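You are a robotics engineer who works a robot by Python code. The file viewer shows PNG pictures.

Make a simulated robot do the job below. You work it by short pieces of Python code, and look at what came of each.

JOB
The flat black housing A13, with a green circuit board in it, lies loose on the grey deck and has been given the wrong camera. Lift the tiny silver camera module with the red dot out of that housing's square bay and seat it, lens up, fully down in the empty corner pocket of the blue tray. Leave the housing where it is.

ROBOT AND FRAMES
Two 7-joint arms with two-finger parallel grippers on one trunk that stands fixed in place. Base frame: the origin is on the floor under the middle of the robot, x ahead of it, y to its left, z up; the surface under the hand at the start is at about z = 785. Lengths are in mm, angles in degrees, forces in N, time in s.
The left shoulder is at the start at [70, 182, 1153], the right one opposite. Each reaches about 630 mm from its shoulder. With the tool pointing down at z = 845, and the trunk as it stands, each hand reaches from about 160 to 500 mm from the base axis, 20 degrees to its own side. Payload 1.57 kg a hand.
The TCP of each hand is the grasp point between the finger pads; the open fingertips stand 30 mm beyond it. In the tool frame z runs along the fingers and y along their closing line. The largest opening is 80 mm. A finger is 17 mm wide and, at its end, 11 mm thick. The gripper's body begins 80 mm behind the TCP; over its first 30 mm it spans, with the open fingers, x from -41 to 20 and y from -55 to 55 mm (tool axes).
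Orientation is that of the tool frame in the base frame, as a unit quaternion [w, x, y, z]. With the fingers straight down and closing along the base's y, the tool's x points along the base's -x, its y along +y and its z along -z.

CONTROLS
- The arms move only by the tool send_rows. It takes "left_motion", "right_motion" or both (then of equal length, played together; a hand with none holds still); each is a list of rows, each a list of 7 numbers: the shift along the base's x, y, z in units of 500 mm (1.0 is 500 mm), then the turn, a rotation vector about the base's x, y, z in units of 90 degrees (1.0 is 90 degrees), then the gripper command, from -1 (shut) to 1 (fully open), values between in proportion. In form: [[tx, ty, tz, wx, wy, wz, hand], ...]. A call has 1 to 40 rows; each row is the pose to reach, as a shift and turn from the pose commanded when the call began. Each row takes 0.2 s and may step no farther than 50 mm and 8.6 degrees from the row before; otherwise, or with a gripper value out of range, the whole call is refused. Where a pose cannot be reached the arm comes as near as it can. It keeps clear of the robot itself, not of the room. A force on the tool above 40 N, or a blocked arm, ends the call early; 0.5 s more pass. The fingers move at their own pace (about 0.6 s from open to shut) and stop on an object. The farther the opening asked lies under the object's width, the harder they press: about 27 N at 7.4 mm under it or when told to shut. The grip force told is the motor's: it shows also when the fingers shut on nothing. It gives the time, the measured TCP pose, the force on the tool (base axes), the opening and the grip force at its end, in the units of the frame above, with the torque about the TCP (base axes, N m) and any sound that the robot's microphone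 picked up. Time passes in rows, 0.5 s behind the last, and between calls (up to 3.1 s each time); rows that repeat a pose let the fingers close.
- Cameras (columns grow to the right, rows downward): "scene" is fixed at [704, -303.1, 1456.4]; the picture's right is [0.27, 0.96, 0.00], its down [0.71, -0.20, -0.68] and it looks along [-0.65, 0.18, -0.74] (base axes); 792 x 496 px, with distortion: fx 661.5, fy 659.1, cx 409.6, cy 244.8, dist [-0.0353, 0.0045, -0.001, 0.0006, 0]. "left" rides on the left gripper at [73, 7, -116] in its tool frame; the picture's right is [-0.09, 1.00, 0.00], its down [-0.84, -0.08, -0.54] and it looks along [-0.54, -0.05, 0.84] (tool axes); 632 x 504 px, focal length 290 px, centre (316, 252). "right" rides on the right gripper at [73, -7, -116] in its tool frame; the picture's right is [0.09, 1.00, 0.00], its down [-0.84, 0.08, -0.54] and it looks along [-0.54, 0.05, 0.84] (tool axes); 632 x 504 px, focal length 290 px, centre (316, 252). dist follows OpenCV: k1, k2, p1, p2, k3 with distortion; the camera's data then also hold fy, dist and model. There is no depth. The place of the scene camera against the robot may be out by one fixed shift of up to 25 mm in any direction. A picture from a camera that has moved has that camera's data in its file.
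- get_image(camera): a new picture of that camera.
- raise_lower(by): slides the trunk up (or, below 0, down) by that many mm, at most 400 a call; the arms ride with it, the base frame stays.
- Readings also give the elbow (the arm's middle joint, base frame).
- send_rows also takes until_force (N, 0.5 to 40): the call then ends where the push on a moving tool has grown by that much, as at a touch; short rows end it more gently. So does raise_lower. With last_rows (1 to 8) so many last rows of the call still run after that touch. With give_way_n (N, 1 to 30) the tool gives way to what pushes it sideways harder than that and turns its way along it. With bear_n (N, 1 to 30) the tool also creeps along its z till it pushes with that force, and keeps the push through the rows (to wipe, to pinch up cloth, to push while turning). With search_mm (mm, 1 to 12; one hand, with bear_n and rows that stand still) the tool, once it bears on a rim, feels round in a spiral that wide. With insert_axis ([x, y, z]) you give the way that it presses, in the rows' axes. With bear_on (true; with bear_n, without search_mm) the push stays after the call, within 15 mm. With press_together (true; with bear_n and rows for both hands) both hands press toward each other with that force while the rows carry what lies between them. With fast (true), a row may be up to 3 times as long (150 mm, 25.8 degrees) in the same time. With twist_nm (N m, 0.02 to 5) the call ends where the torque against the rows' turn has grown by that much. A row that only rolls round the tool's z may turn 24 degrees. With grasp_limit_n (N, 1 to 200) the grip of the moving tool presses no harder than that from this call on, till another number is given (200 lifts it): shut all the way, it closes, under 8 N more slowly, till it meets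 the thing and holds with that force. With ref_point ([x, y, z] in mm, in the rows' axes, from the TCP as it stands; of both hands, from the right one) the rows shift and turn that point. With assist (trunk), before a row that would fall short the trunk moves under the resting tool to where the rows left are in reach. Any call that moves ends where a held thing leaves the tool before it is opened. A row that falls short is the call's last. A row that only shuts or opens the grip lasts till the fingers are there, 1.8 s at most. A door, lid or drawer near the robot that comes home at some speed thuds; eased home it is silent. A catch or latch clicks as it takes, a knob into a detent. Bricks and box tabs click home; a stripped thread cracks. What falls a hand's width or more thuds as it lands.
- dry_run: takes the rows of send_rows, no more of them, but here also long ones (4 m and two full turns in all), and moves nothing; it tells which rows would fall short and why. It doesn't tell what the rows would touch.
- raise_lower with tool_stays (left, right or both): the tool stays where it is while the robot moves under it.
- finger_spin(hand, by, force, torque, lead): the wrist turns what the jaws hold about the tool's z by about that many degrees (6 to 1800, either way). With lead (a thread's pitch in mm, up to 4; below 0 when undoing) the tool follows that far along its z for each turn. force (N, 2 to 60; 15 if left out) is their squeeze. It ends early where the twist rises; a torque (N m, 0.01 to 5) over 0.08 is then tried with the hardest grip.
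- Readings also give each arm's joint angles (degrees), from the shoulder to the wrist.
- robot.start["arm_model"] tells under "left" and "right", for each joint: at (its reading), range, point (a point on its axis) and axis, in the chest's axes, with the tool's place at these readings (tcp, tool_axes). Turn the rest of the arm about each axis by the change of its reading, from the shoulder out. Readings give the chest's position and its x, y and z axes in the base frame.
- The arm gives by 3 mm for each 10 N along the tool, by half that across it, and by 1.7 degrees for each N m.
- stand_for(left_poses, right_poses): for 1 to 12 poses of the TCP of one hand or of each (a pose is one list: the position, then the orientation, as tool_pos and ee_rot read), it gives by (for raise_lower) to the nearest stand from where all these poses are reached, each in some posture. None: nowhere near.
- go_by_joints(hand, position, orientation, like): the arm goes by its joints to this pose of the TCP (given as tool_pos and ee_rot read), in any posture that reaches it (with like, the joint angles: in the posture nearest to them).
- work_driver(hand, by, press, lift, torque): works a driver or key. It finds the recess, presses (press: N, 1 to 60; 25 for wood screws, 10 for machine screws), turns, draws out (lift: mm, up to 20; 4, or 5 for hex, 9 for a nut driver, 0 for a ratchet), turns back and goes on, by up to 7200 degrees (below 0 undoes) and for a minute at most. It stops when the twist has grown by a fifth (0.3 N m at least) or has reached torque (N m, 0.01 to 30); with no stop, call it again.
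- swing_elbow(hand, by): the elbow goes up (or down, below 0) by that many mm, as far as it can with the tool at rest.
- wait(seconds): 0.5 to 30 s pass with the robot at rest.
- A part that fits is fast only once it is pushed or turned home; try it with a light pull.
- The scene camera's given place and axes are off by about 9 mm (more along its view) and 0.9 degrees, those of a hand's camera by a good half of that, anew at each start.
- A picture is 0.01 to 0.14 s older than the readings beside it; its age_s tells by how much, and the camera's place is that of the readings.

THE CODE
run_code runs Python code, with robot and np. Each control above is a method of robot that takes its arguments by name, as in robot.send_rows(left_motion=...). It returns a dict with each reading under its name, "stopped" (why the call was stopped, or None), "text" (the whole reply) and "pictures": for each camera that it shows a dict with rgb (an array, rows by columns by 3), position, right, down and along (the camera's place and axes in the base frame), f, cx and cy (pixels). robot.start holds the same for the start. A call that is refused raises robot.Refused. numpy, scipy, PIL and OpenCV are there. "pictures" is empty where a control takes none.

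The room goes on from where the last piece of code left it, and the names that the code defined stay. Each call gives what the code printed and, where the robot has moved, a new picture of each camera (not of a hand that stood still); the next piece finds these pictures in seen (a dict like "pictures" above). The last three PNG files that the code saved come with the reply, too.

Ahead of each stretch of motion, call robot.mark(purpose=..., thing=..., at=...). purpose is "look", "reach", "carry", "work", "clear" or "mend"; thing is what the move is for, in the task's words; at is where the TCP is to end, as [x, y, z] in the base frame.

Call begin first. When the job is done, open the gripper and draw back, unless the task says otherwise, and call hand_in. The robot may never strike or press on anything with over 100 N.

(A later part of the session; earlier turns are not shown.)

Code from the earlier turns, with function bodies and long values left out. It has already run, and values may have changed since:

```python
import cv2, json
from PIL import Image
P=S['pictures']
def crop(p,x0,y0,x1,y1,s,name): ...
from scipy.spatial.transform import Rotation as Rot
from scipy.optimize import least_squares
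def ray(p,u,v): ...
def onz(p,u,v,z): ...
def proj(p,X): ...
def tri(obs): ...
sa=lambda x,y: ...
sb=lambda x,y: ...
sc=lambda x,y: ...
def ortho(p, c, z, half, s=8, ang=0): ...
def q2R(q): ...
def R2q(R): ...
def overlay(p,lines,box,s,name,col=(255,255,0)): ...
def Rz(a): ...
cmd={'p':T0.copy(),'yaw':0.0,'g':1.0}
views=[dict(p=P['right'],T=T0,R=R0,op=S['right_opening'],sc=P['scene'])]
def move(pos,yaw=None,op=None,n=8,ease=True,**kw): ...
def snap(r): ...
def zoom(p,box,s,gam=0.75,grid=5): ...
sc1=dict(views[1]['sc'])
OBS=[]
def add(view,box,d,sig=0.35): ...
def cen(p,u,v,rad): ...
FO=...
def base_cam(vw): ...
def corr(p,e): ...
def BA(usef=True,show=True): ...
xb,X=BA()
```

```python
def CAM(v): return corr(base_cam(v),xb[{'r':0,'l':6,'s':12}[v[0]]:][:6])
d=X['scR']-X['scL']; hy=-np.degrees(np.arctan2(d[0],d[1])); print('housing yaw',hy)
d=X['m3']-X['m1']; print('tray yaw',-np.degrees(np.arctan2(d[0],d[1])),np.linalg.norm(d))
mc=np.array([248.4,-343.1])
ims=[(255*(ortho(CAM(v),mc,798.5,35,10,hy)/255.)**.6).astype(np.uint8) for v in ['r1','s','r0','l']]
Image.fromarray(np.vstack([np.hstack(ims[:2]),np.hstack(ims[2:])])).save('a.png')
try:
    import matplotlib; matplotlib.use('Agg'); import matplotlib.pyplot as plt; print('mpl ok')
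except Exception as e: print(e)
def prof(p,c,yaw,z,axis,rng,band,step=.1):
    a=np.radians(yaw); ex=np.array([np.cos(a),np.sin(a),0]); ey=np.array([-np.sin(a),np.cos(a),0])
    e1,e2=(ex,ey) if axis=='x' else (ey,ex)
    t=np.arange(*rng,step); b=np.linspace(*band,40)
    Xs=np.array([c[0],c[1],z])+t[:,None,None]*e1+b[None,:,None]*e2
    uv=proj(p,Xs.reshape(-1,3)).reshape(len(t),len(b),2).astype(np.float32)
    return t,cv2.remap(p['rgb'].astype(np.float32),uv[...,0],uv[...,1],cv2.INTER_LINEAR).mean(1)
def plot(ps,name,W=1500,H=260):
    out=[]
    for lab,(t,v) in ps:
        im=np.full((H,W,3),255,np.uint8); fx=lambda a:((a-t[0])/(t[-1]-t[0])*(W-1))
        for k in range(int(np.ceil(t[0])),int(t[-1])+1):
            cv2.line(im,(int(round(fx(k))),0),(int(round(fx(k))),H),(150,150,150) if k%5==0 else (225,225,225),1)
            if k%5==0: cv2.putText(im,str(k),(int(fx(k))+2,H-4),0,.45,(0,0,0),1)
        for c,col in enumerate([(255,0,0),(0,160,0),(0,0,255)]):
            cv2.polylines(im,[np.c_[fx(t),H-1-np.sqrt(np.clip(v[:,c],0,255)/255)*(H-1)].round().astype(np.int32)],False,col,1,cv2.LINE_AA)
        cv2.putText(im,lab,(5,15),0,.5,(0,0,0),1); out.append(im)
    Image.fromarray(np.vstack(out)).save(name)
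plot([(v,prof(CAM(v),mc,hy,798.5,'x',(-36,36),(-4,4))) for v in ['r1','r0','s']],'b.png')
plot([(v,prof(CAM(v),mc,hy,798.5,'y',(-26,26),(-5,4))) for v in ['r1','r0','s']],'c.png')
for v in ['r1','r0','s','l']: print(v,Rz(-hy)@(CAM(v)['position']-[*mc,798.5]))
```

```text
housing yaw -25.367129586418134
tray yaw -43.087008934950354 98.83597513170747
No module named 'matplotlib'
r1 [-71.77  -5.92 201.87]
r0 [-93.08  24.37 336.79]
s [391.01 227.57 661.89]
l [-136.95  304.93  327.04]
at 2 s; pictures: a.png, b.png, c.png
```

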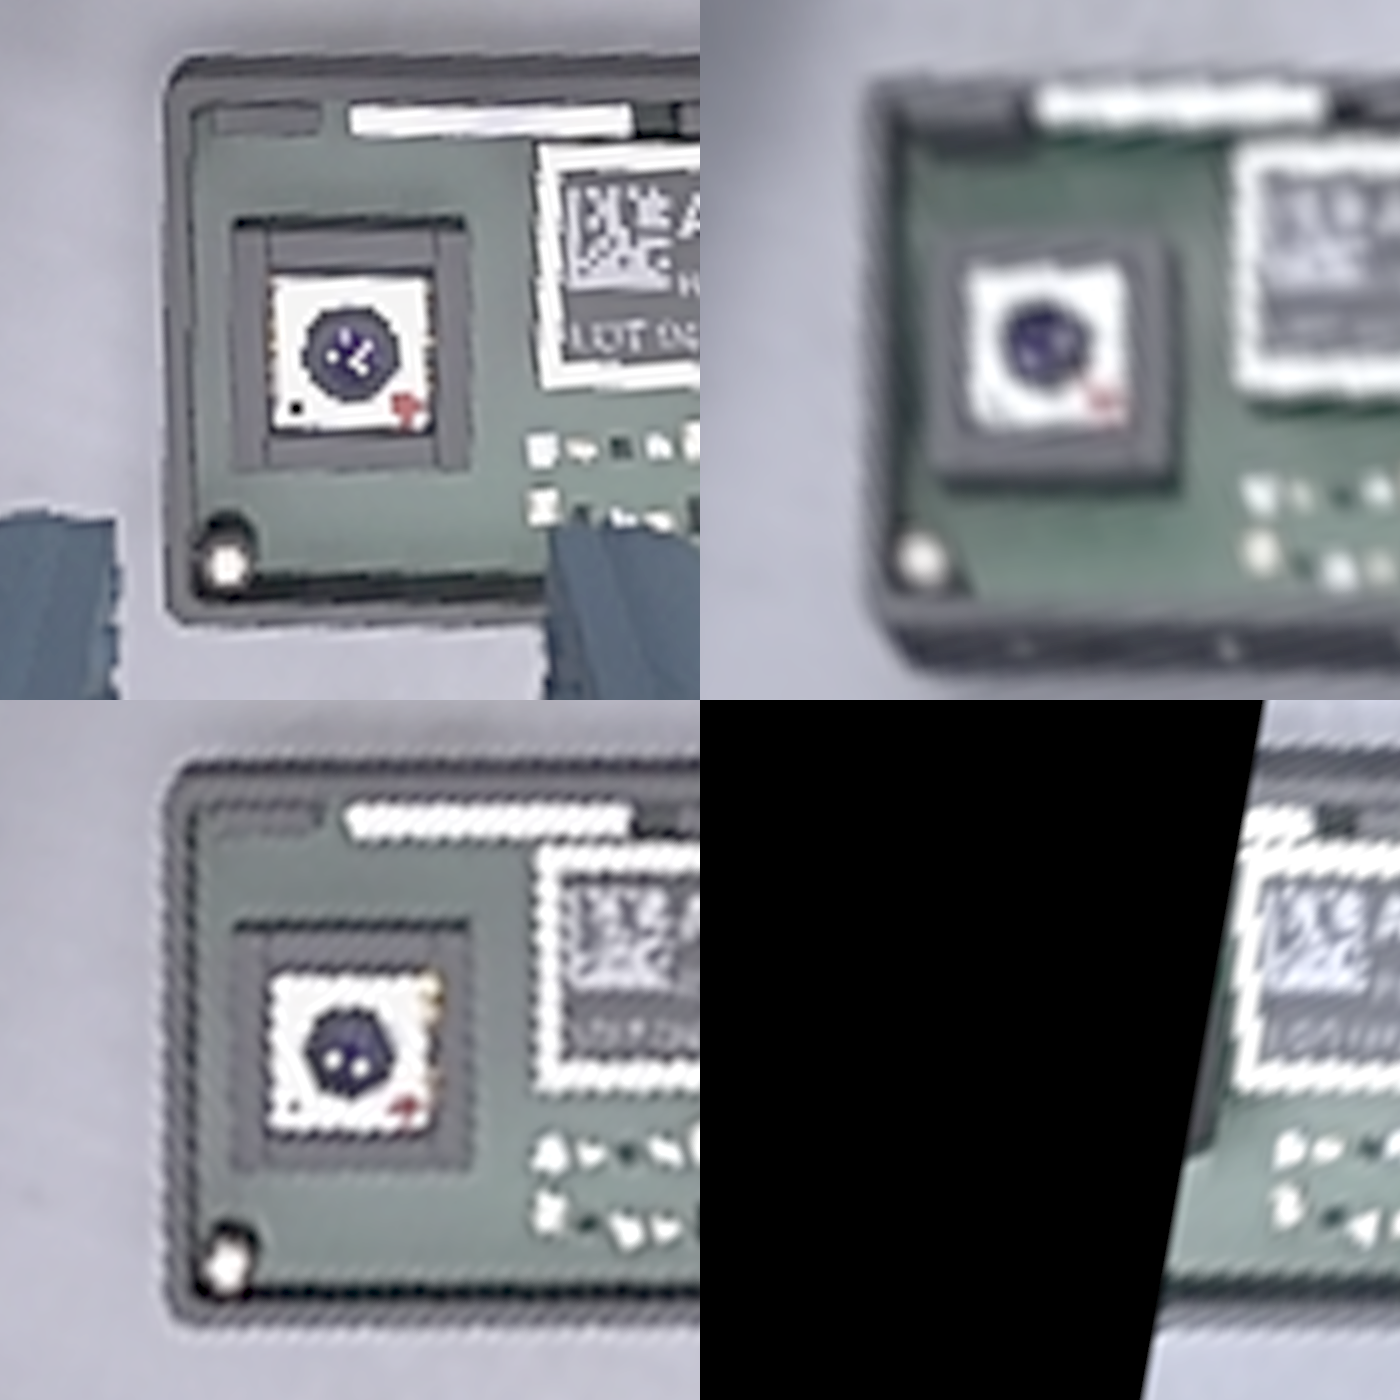

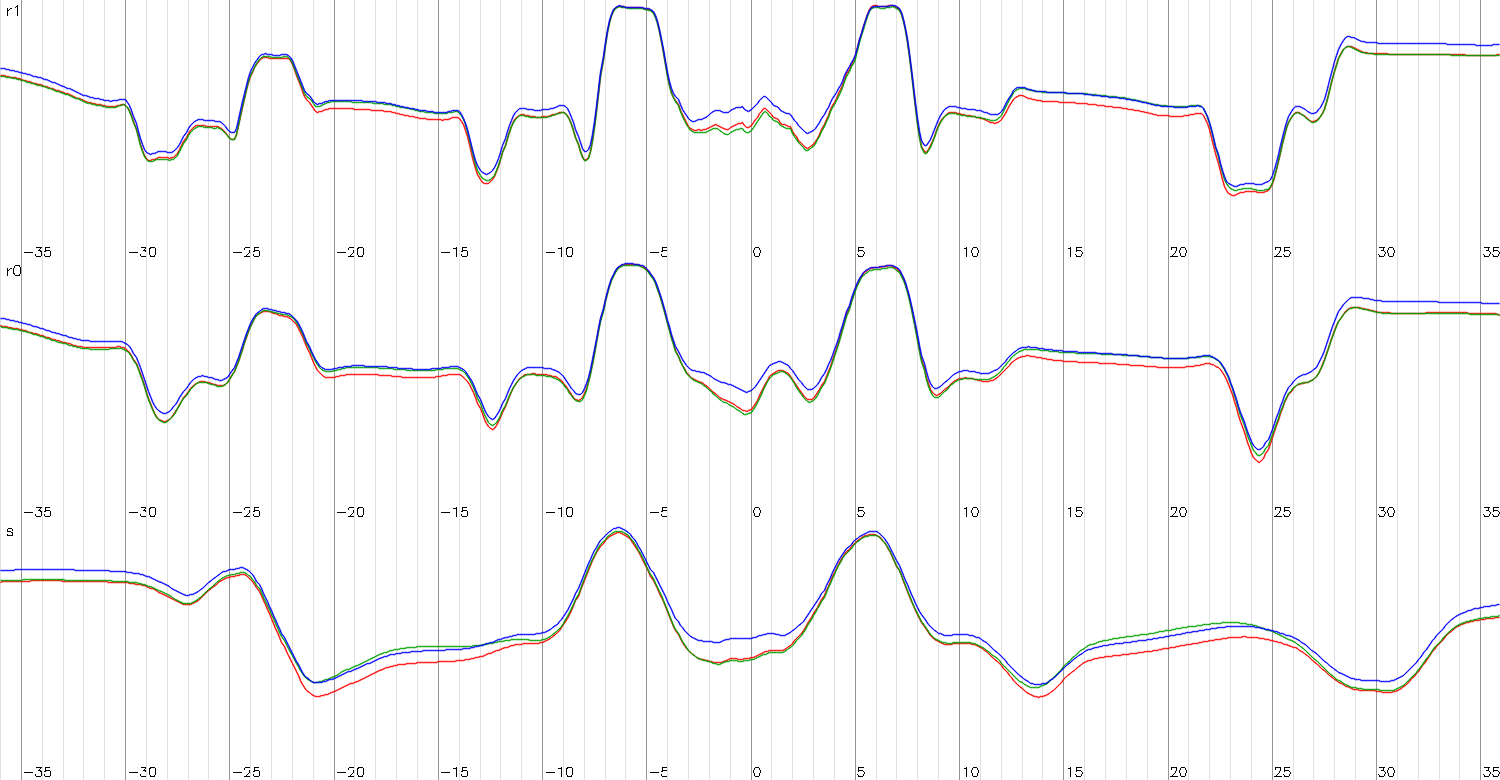

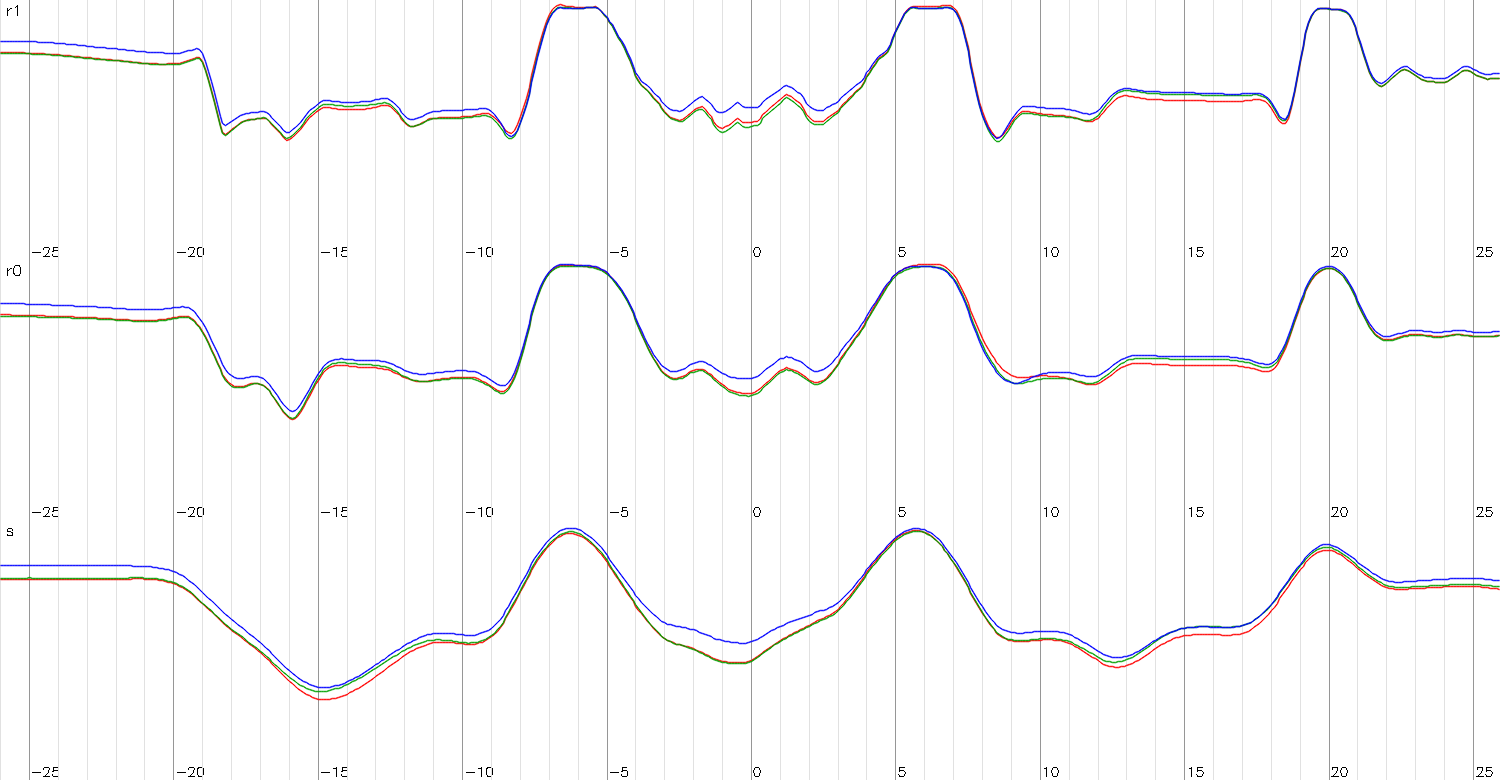

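```python
for v,band in [('r1',(-7,7)),('r1',(-11.3,-9)),('r1',(9,11.3)),('r0',(-7,7)),('s',(-7,7))]:
    t,pv=prof(CAM(v),mc,hy,798.5,'x',(-17,27),band,.5)
    print(v,band); print(' '.join(f'{a:.1f}:{b:.0f}' for a,b in zip(t,pv[:,1]) if abs(a)>5.5))
acc=np.mean([robot.get_image(camera='right')['pictures']['right']['rgb'].astype(float) for i in range(6)],0)
views[1]['p']=dict(views[1]['p'],rgb=acc)
Image.fromarray(zoom(views[1]['p'],(288,135,358,222),14,0.6)).save('a.png')
Image.fromarray(zoom(views[1]['p'],(490,183,590,250),14,0.6)).save('b.png')
Image.fromarray(zoom(sc1,(253,330,305,388),20,0.55)).save('c.png')
```

```text
r1 (-7, 7)
-17.0:89 -16.5:86 -16.0:84 -15.5:82 -15.0:81 -14.5:82 -14.0:80 -13.5:55 -13.0:28 -12.5:24 -12.0:36 -11.5:68 -11.0:78 -10.5:76 -10.0:76 -9.5:78 -9.0:81 -8.5:65 -8.0:35 -7.5:68 -7.0:167 -6.5:237 -6.0:240 6.0:188 6.5:206 7.0:225 7.5:159 8.0:67 8.5:40 9.0:66 9.5:82 10.0:80 10.5:78 11.0:77 11.5:74 12.0:82 12.5:102 13.0:109 13.5:107 14.0:106 14.5:106 15.0:105 15.5:105 16.0:104 16.5:103 17.0:101 17.5:100 18.0:98 18.5:96 19.0:93 19.5:91 20.0:90 20.5:89 21.0:90 21.5:89 22.0:68 22.5:36 23.0:18 23.5:18 24.0:19 24.5:17 25.0:25 25.5:51 26.0:75 26.5:78
r1 (-11.3, -9)
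-17.0:85 -16.5:84 -16.0:82 -15.5:82 -15.0:82 -14.5:83 -14.0:83 -13.5:60 -13.0:17 -12.5:15 -12.0:37 -11.5:62 -11.0:75 -10.5:73 -10.0:71 -9.5:72 -9.0:72 -8.5:72 -8.0:72 -7.5:72 -7.0:73 -6.5:73 -6.0:73 6.0:76 6.5:75 7.0:75 7.5:75 8.0:75 8.5:75 9.0:75 9.5:75 10.0:75 10.5:74 11.0:75 11.5:73 12.0:69 12.5:82 13.0:92 13.5:90 14.0:90 14.5:89 15.0:91 15.5:90 16.0:87 16.5:73 17.0:57 17.5:42 18.0:35 18.5:34 19.0:40 19.5:48 20.0:60 20.5:81 21.0:106 21.5:117 22.0:106 22.5:70 23.0:49 23.5:30 24.0:19 24.5:13 25.0:13 25.5:45 26.0:79 26.5:73
r1 (9, 11.3)
-17.0:93 -16.5:91 -16.0:90 -15.5:89 -15.0:88 -14.5:89 -14.0:94 -13.5:55 -13.0:28 -12.5:22 -12.0:36 -11.5:64 -11.0:81 -10.5:76 -10.0:75 -9.5:75 -9.0:75 -8.5:76 -8.0:77 -7.5:77 -7.0:78 -6.5:79 -6.0:79 6.0:78 6.5:79 7.0:79 7.5:79 8.0:79 8.5:79 9.0:78 9.5:78 10.0:78 10.5:78 11.0:77 11.5:76 12.0:76 12.5:102 13.0:117 13.5:114 14.0:112 14.5:111 15.0:111 15.5:110 16.0:109 16.5:108 17.0:107 17.5:105 18.0:103 18.5:100 19.0:98 19.5:96 20.0:95 20.5:94 21.0:95 21.5:95 22.0:74 22.5:30 23.0:22 23.5:24 24.0:23 24.5:22 25.0:21 25.5:49 26.0:87 26.5:78
r0 (-7, 7)
-17.0:86 -16.5:85 -16.0:85 -15.5:85 -15.0:86 -14.5:87 -14.0:86 -13.5:75 -13.0:51 -12.5:33 -12.0:41 -11.5:62 -11.0:77 -10.5:80 -10.0:79 -9.5:77 -9.0:69 -8.5:56 -8.0:59 -7.5:108 -7.0:184 -6.5:234 -6.0:244 6.0:199 6.5:217 7.0:223 7.5:185 8.0:114 8.5:64 9.0:57 9.5:68 10.0:75 10.5:76 11.0:74 11.5:75 12.0:84 12.5:98 13.0:107 13.5:109 14.0:108 14.5:107 15.0:106 15.5:105 16.0:104 16.5:104 17.0:103 17.5:103 18.0:102 18.5:101 19.0:100 19.5:99 20.0:99 20.5:99 21.0:99 21.5:101 22.0:101 22.5:93 23.0:70 23.5:40 24.0:20 24.5:16 25.0:28 25.5:48 26.0:66 26.5:72
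s (-7, 7)
-17.0:64 -16.5:66 -16.0:67 -15.5:67 -15.0:67 -14.5:67 -14.0:67 -13.5:67 -13.0:68 -12.5:70 -12.0:72 -11.5:74 -11.0:75 -10.5:74 -10.0:74 -9.5:80 -9.0:92 -8.5:115 -8.0:151 -7.5:189 -7.0:217 -6.5:231 -6.0:233 6.0:201 6.5:188 7.0:160 7.5:127 8.0:99 8.5:81 9.0:73 9.5:71 10.0:72 10.5:72 11.0:68 11.5:61 12.0:51 12.5:42 13.0:35 13.5:32 14.0:33 14.5:39 15.0:48 15.5:58 16.0:66 16.5:71 17.0:74 17.5:76 18.0:78 18.5:79 19.0:81 19.5:82 20.0:84 20.5:86 21.0:88 21.5:90 22.0:91 22.5:92 23.0:93 23.5:92 24.0:90 24.5:87 25.0:83 25.5:78 26.0:73 26.5:66
at 2 s; pictures: a.png, b.png, c.png
```

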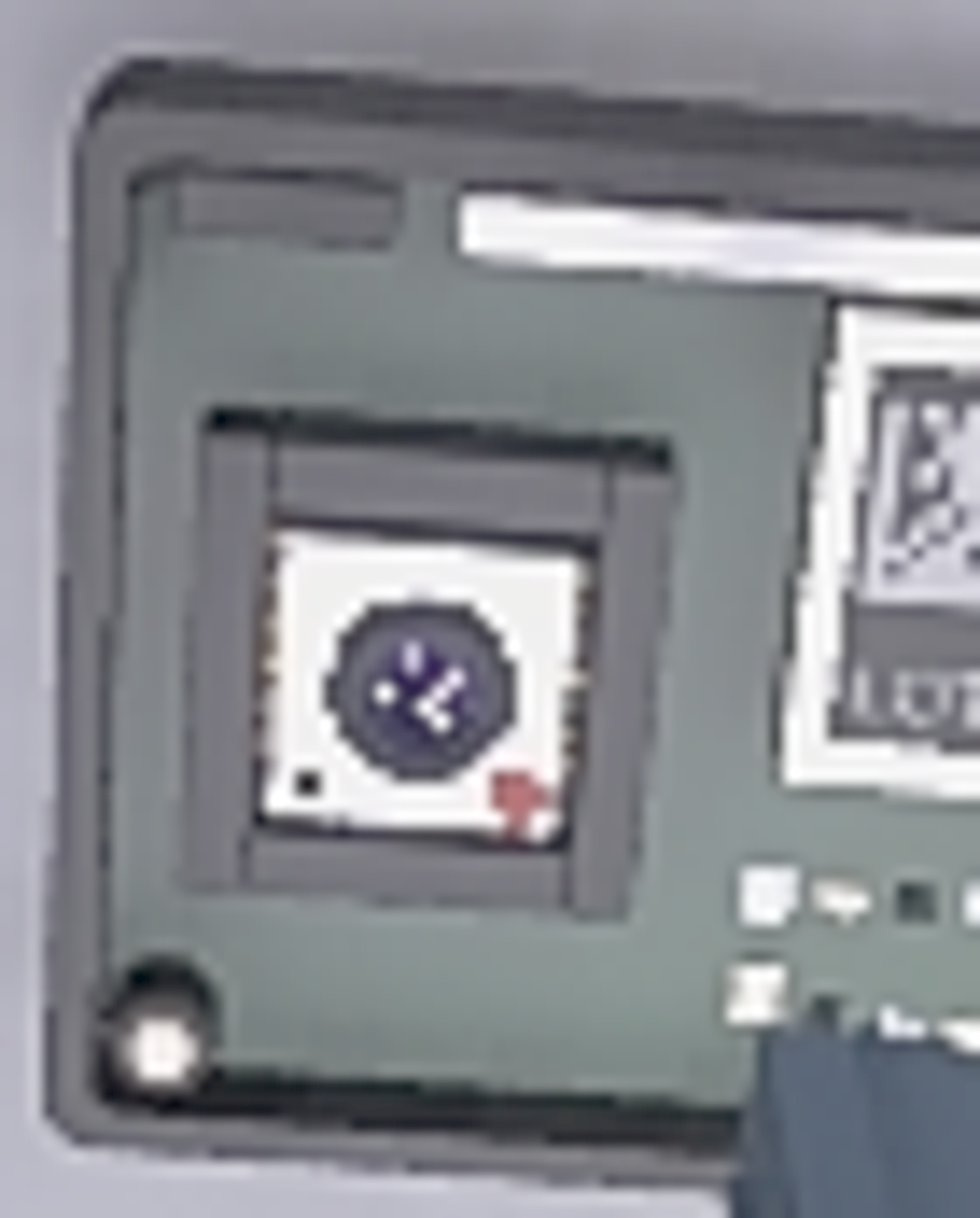

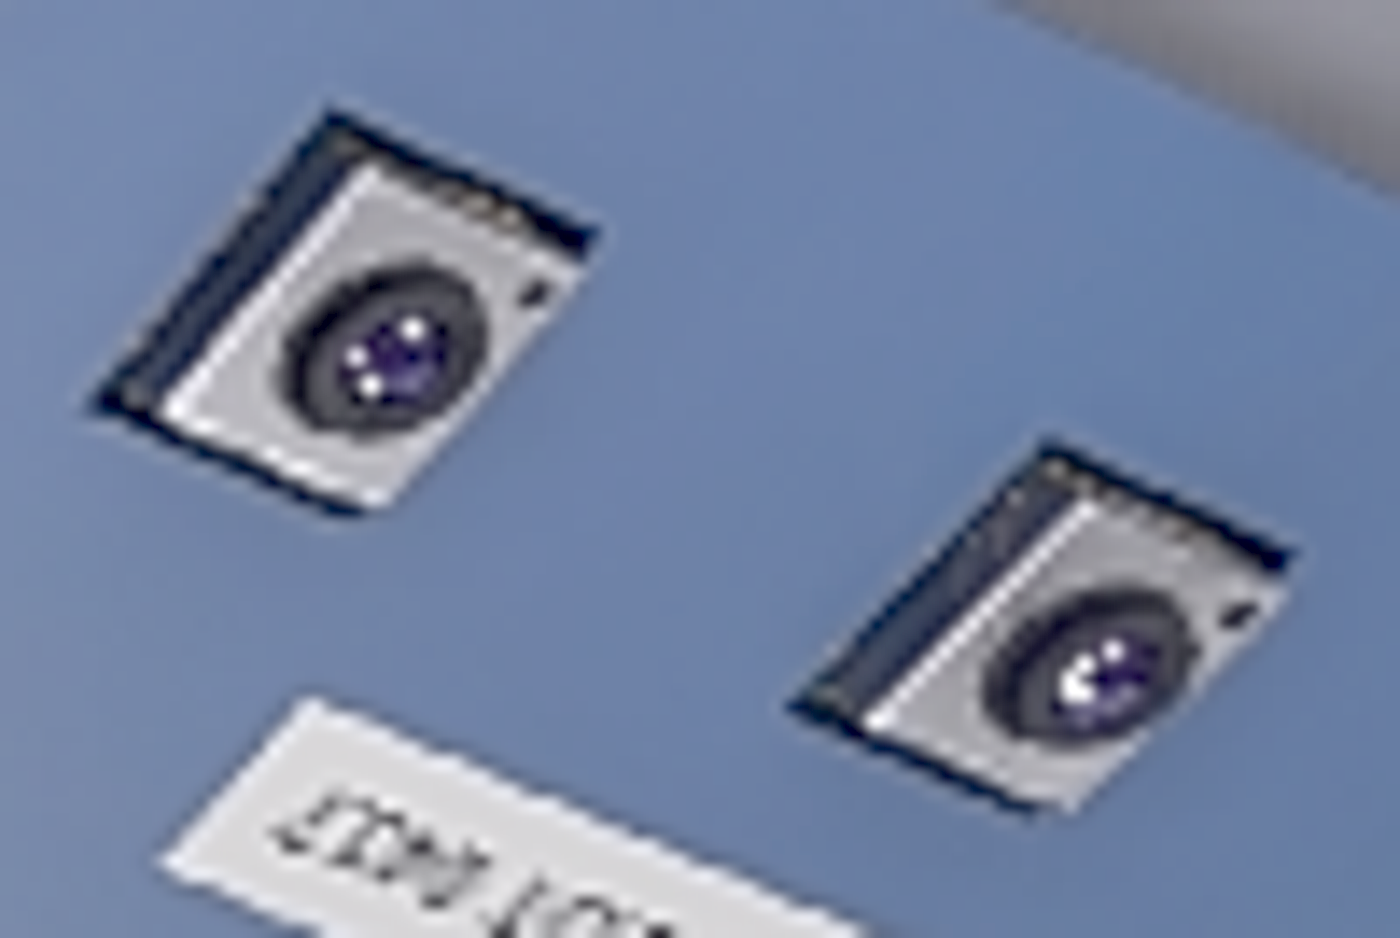

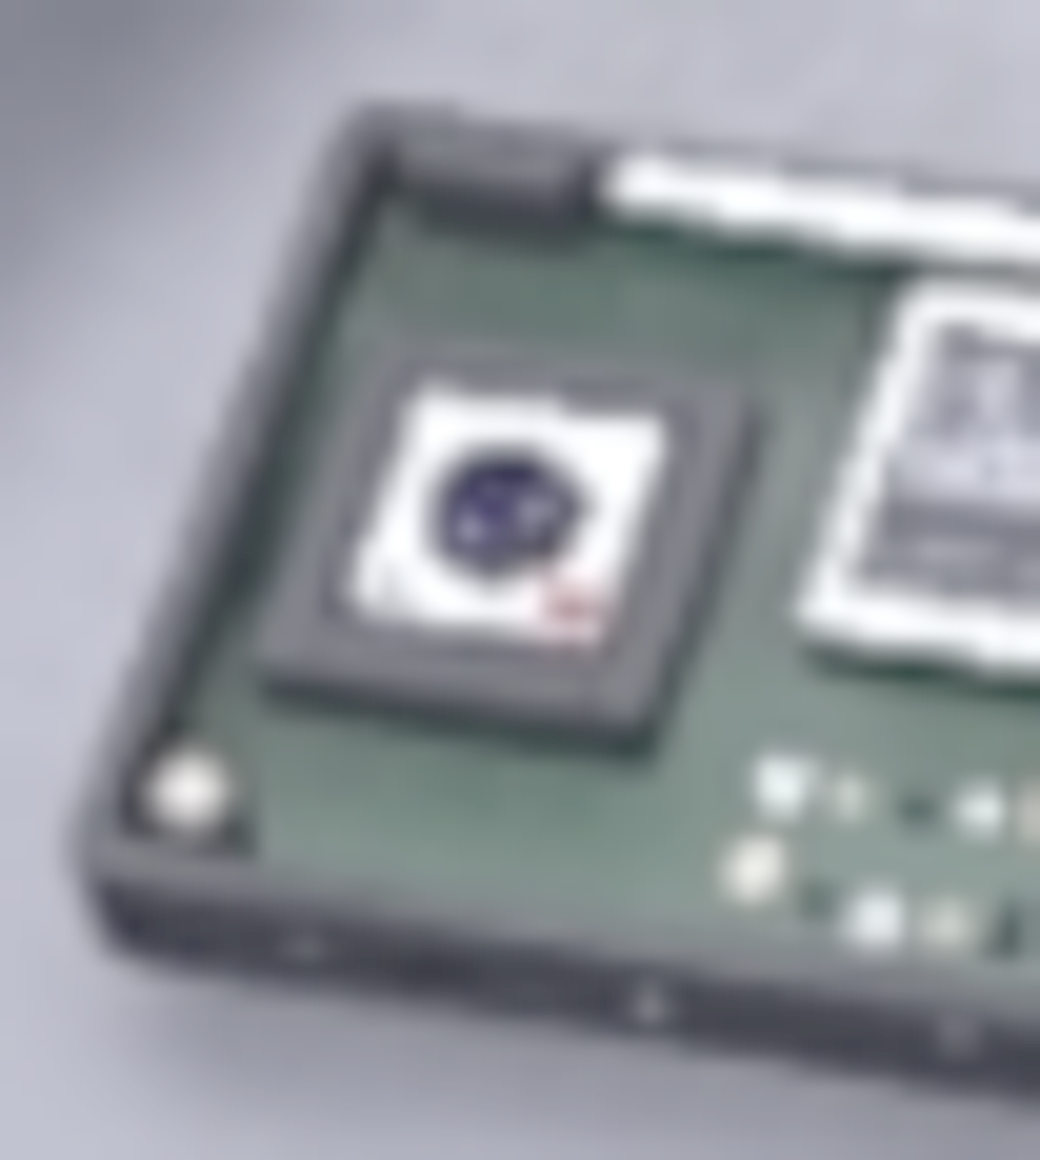

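```python
def prof_s(n,ramp):
    w=np.array([min(1,(i+1)/(ramp+1),(n-i)/(ramp+1)) for i in range(n)]); return np.cumsum(w)/w.sum()
def move(pos,yaw=None,op=None,n=8,ramp=2,dry=False,**kw):
    pos=np.array(pos,float); yaw=cmd['yaw'] if yaw is None else yaw
    g=cmd['g'] if op is None else op/40-1
    rows=[[float(x) for x in list((pos-cmd['p'])*s/500)+[0,0,(yaw-cmd['yaw'])*s/90,g]] for s in prof_s(n,ramp)]
    if dry: return print(robot.dry_run(right_motion=rows)['text'])
    r=robot.send_rows(right_motion=rows,**kw)
    cmd.update(p=pos,yaw=yaw,g=g); show(r); return r
def show(r): print('\n'.join(l for l in r['text'].split('\n') if not l.startswith(('left_','chest a','trunk t'))))
cmd['p']=np.array([241.7,-344.1,890.7]); cmd['yaw']=-26.1
move([248.9,-343.3,846],-115.4,21,n=13,dry=True)
robot.mark(purpose='reach',thing='camera module with the red dot',at=[248.9,-343.3,846])
r=move([248.9,-343.3,846],-115.4,21,n=13)
def avg(cam,n=5):
    ps=[robot.get_image(camera=cam)['pictures'][cam] for i in range(n)]
    return dict(ps[-1],rgb=np.mean([q['rgb'].astype(float) for q in ps],0))
def snap(r):
    views.append(dict(p=avg('right'),T=np.array(r['right_tool_pos']),R=q2R(r['right_ee_rot']),op=r['right_opening'],sc=avg('scene'))); print('view',len(views)-1); return views[-1]['p']
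p=snap(r)
Image.fromarray(zoom(p,(240,140,390,270),10,0.6)).save('a.png')
Image.fromarray(zoom(views[-1]['sc'],(225,290,355,400),10,0.6)).save('b.png')
Image.fromarray(zoom(p,(230,20,430,260),6,0.6)).save('c.png')
```

```text
every row is in reach
time_s: 6.0
right_tool_pos: [248.0, -343.1, 847.0]
right_ee_rot: [0.0, 0.843, 0.537, -0.001]
right_wrist_force: [-0.3, -0.1, 0.9]
right_ft_torque: [0.03, 0.0, 0.0]
right_opening: 21.1
right_finger_force: 0.0
right_joint angles: [24.1, 95.0, -54.6, 117.8, -100.9, 61.1, -37.6]
right_elbow: [81.4, -401.2, 1160.3]
right joints allow a turn about the tool's z of: [210.0, -130.0]
chest position: [2.2, -1.4, 1153.5]
view 2
at 6 s; pictures: scene, right, a.png, b.png, c.png
```

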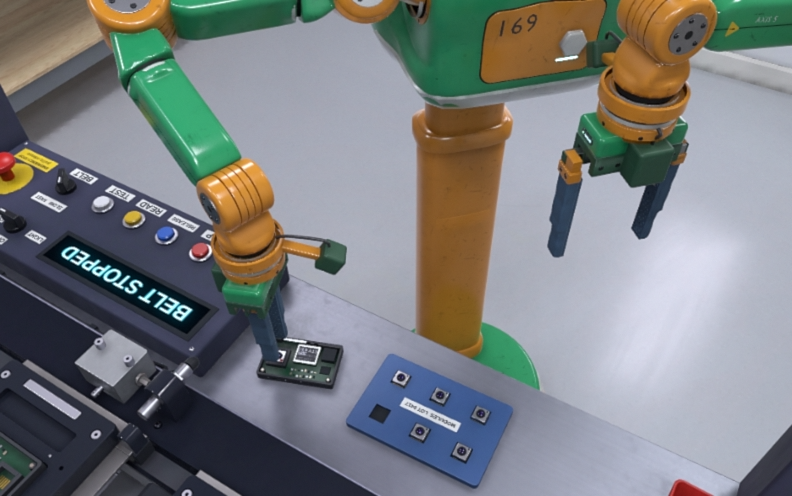

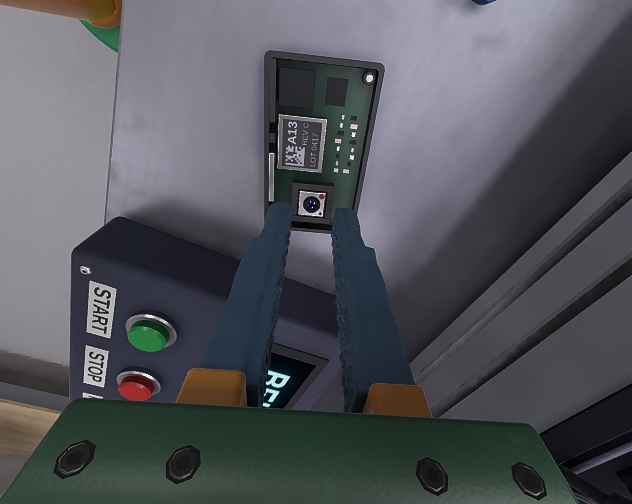

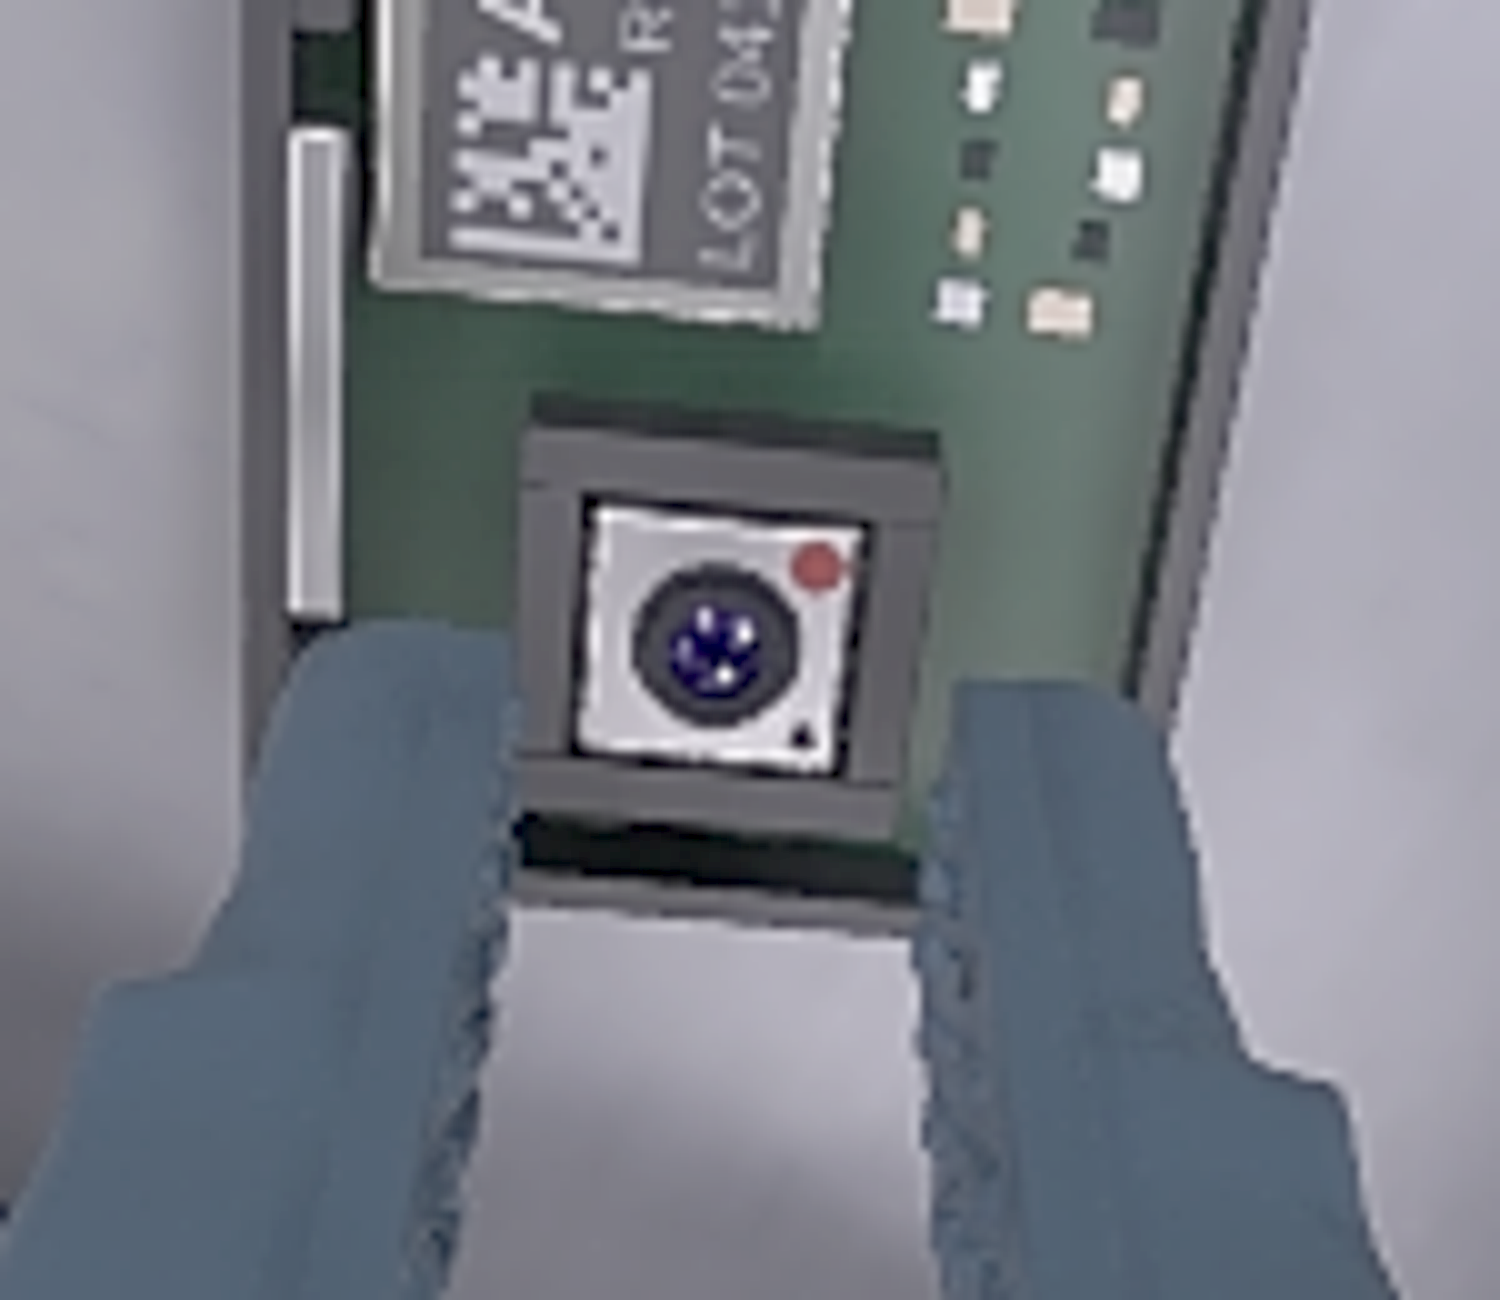

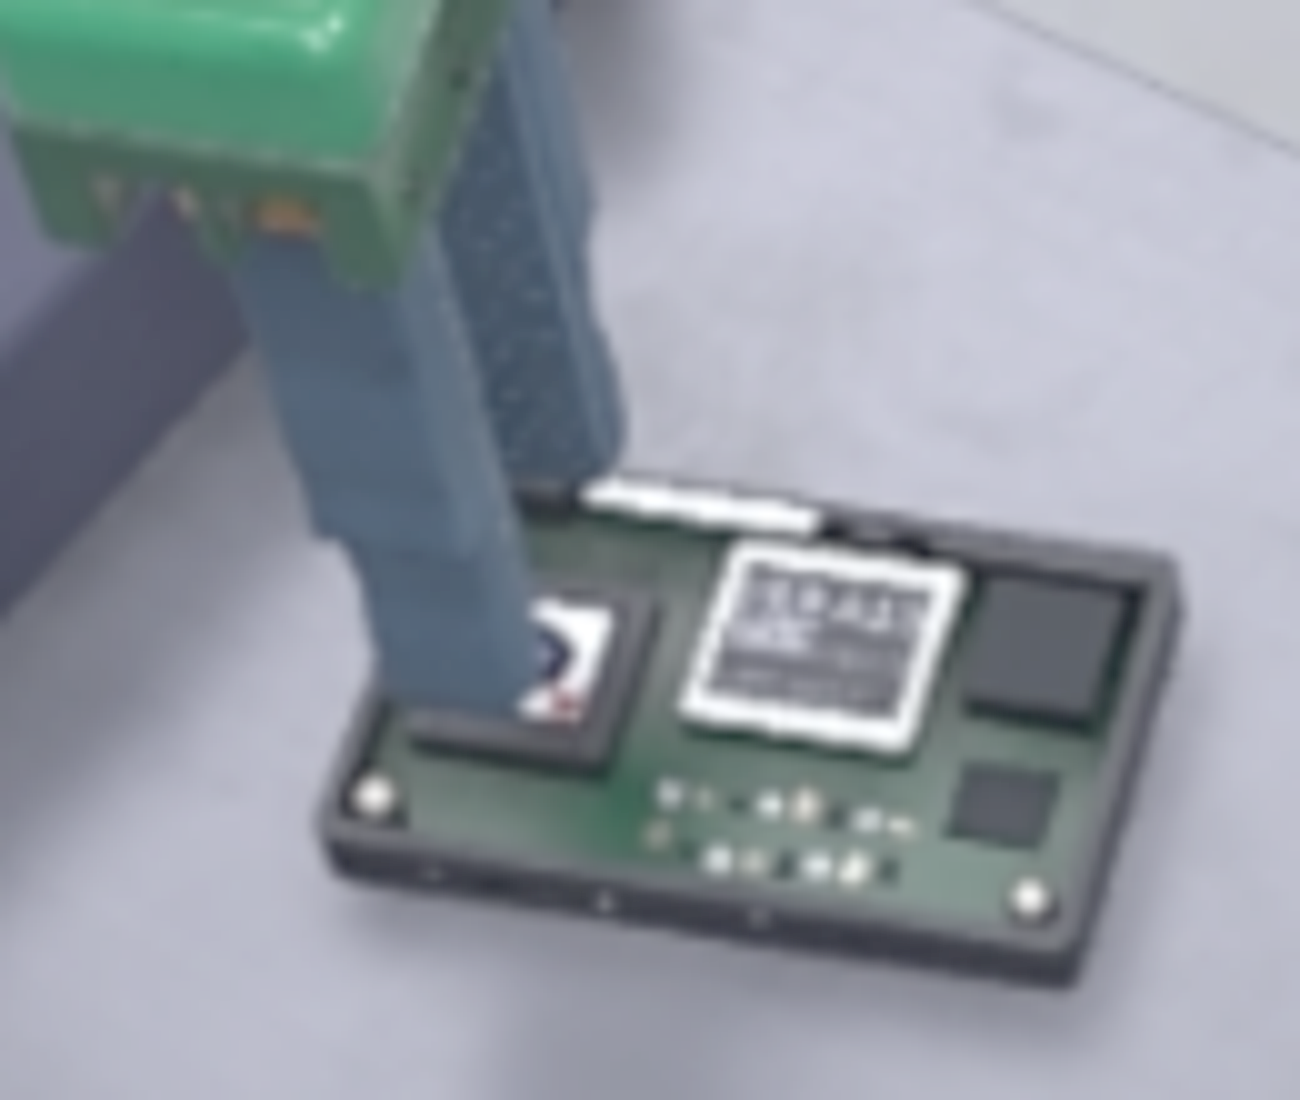

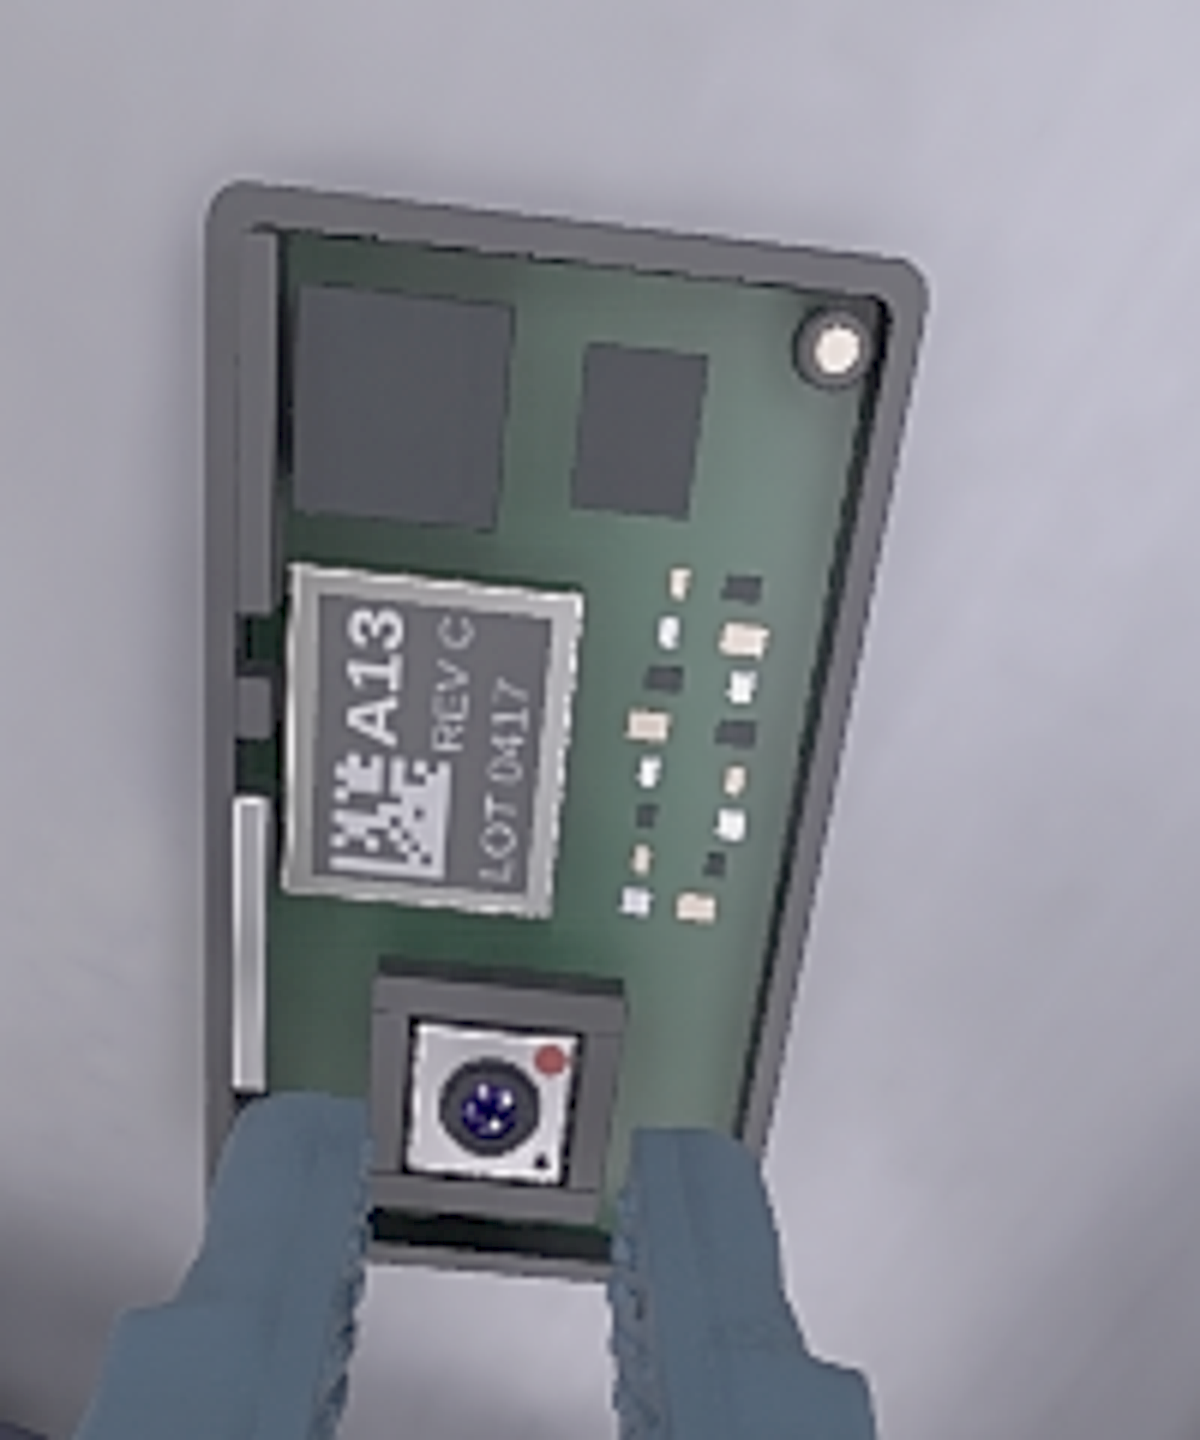

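```python
add('r2',(240,140,10),dict(mTR=(596,505),mBR=(863,529),mBL=(833,774),mTL=(578,751),lens=(717,646),bTR=(523,428),bBR=(944,464),bBL=(890,841),sTL=(368,285),sBL=(817,330),c1=(960,302),c2=(1060,312),red=(819,567),dot=(803,738)))
add('r2',(230,20,6),dict(sTR=(289,563),sBR=(584,594),scR=(837,349)))
add('r1',(288,135,14),dict(red=(516,797),dot=(308,783)))
add('s',(253,330,20),dict(red=(568,607)))
OBS.append(('r2','pscrew',*cen(p,85.5,269.5,8),0.8))
FO+= [('r2',-1,240+51.75-.5,140+63.6-.5),('r2',1,240+95.85-.5,140+68.0-.5)]
xb,X=BA()
mc=np.mean([X['m'+k] for k in ['TL','TR','BL','BR']],0); print(mc); zb=np.mean([X['b'+k][2] for k in ['TL','TR','BL','BR']]); print(zb)
d=X['scR']-X['scL']; hy=-np.degrees(np.arctan2(d[0],d[1])); print('housing yaw',hy)
plot([(v,prof(CAM(v),mc,hy,zb,'y',(-22,22),(-5,4))) for v in ['r2','r1','s']],'a.png')
plot([(v,prof(CAM(v),mc,hy,zb,'x',(-30,30),(2,4))) for v in ['r2','r1','s']],'b.png')
Image.fromarray((255*(ortho(CAM('r2'),mc,zb,30,20,hy)/255.)**.6).astype(np.uint8)).save('c.png')
for v in ['r2','r1']: print(v,Rz(-hy)@(CAM(v)['position']-[*mc[:2],zb]))
```

```text
cost 940.2117786288686 308
[[  1.58  -0.55   8.16  -0.54   0.11  -0.1 ]
 [ -6.09  -3.73   1.35   0.2    0.13  -0.36]
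 [ -5.26 -12.99   2.42  -0.74  -0.18  -0.53]] [ 7.54  1.13 29.1 ]
sd [0.31 1.02 1.46 0.1  0.11 0.13] [0.53 0.28 1.47]
bBL [ 252.85 -357.22  800.01] [0.18 0.23 1.8 ]
bBR [ 262.98 -335.92  799.91] [0.18 0.2  1.79]
bTL [ 231.26 -347.43  799.3 ] [0.22 0.23 1.85]
bTR [ 241.27 -325.93  799.86] [0.18 0.18 1.79]
c1 [ 266.25 -328.87  795.1 ] [0.18 0.19 1.77]
c2 [ 271.41 -331.22  795.47] [0.18 0.19 1.78]
dot [ 249.85 -348.94  800.15] [0.18 0.25 1.82]
la [ 337.98 -212.45  800.78] [0.56 0.41 1.75]
lb [ 385.4  -161.36  800.75] [0.78 0.56 1.76]
lc [ 394.59 -169.67  800.82] [0.78 0.56 1.76]
ld [ 346.74 -220.93  800.7 ] [0.56 0.41 1.75]
lens [ 247.07 -341.69  800.38] [0.16 0.19 1.78]
m1 [ 314.41 -210.51  804.91] [0.52 0.37 1.76]
m2 [ 348.03 -174.48  804.99] [0.67 0.49 1.76]
m3 [ 381.62 -138.23  805.07] [0.83 0.61 1.76]
m4 [ 384.12 -208.01  804.98] [0.67 0.49 1.76]
m5 [ 417.53 -171.99  805.08] [0.82 0.6  1.76]
mBL [ 250.72 -351.81  800.11] [0.16 0.2  1.78]
mBR [ 257.3  -337.89  800.04] [0.17 0.19 1.79]
mTL [ 237.06 -345.21  800.55] [0.16 0.19 1.79]
mTR [ 243.55 -331.38  800.71] [0.18 0.2  1.81]
pA [ 337.6  -244.26  800.64] [0.48 0.37 1.75]
pB [ 349.77 -231.05  800.68] [0.54 0.4  1.75]
pC [ 363.44 -243.56  800.67] [0.54 0.42 1.75]
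pD [ 350.84 -256.8   800.62] [0.49 0.39 1.75]
pscrew [ 236.39 -432.65  833.92] [0.42 0.53 1.93]
red [ 254.28 -339.06  800.34] [0.17 0.19 1.79]
sBL [ 258.56 -326.3   799.82] [0.18 0.21 1.8 ]
sBR [ 270.21 -301.57  799.41] [0.23 0.2  1.77]
sTL [ 236.43 -315.88  799.54] [0.19 0.18 1.79]
sTR [ 248.02 -291.07  799.6 ] [0.24 0.2  1.77]
scL [ 260.82 -361.87  800.38] [0.25 0.23 1.82]
scR [ 293.87 -291.48  800.87] [0.26 0.23 1.76]
[ 247.16 -341.57  800.35]
799.7695198032643
housing yaw -25.155743897371018
r2 [ -3.78  69.17 156.47]
r1 [-72.28  -6.83 201.26]
at 6 s; pictures: a.png, b.png, c.png
```

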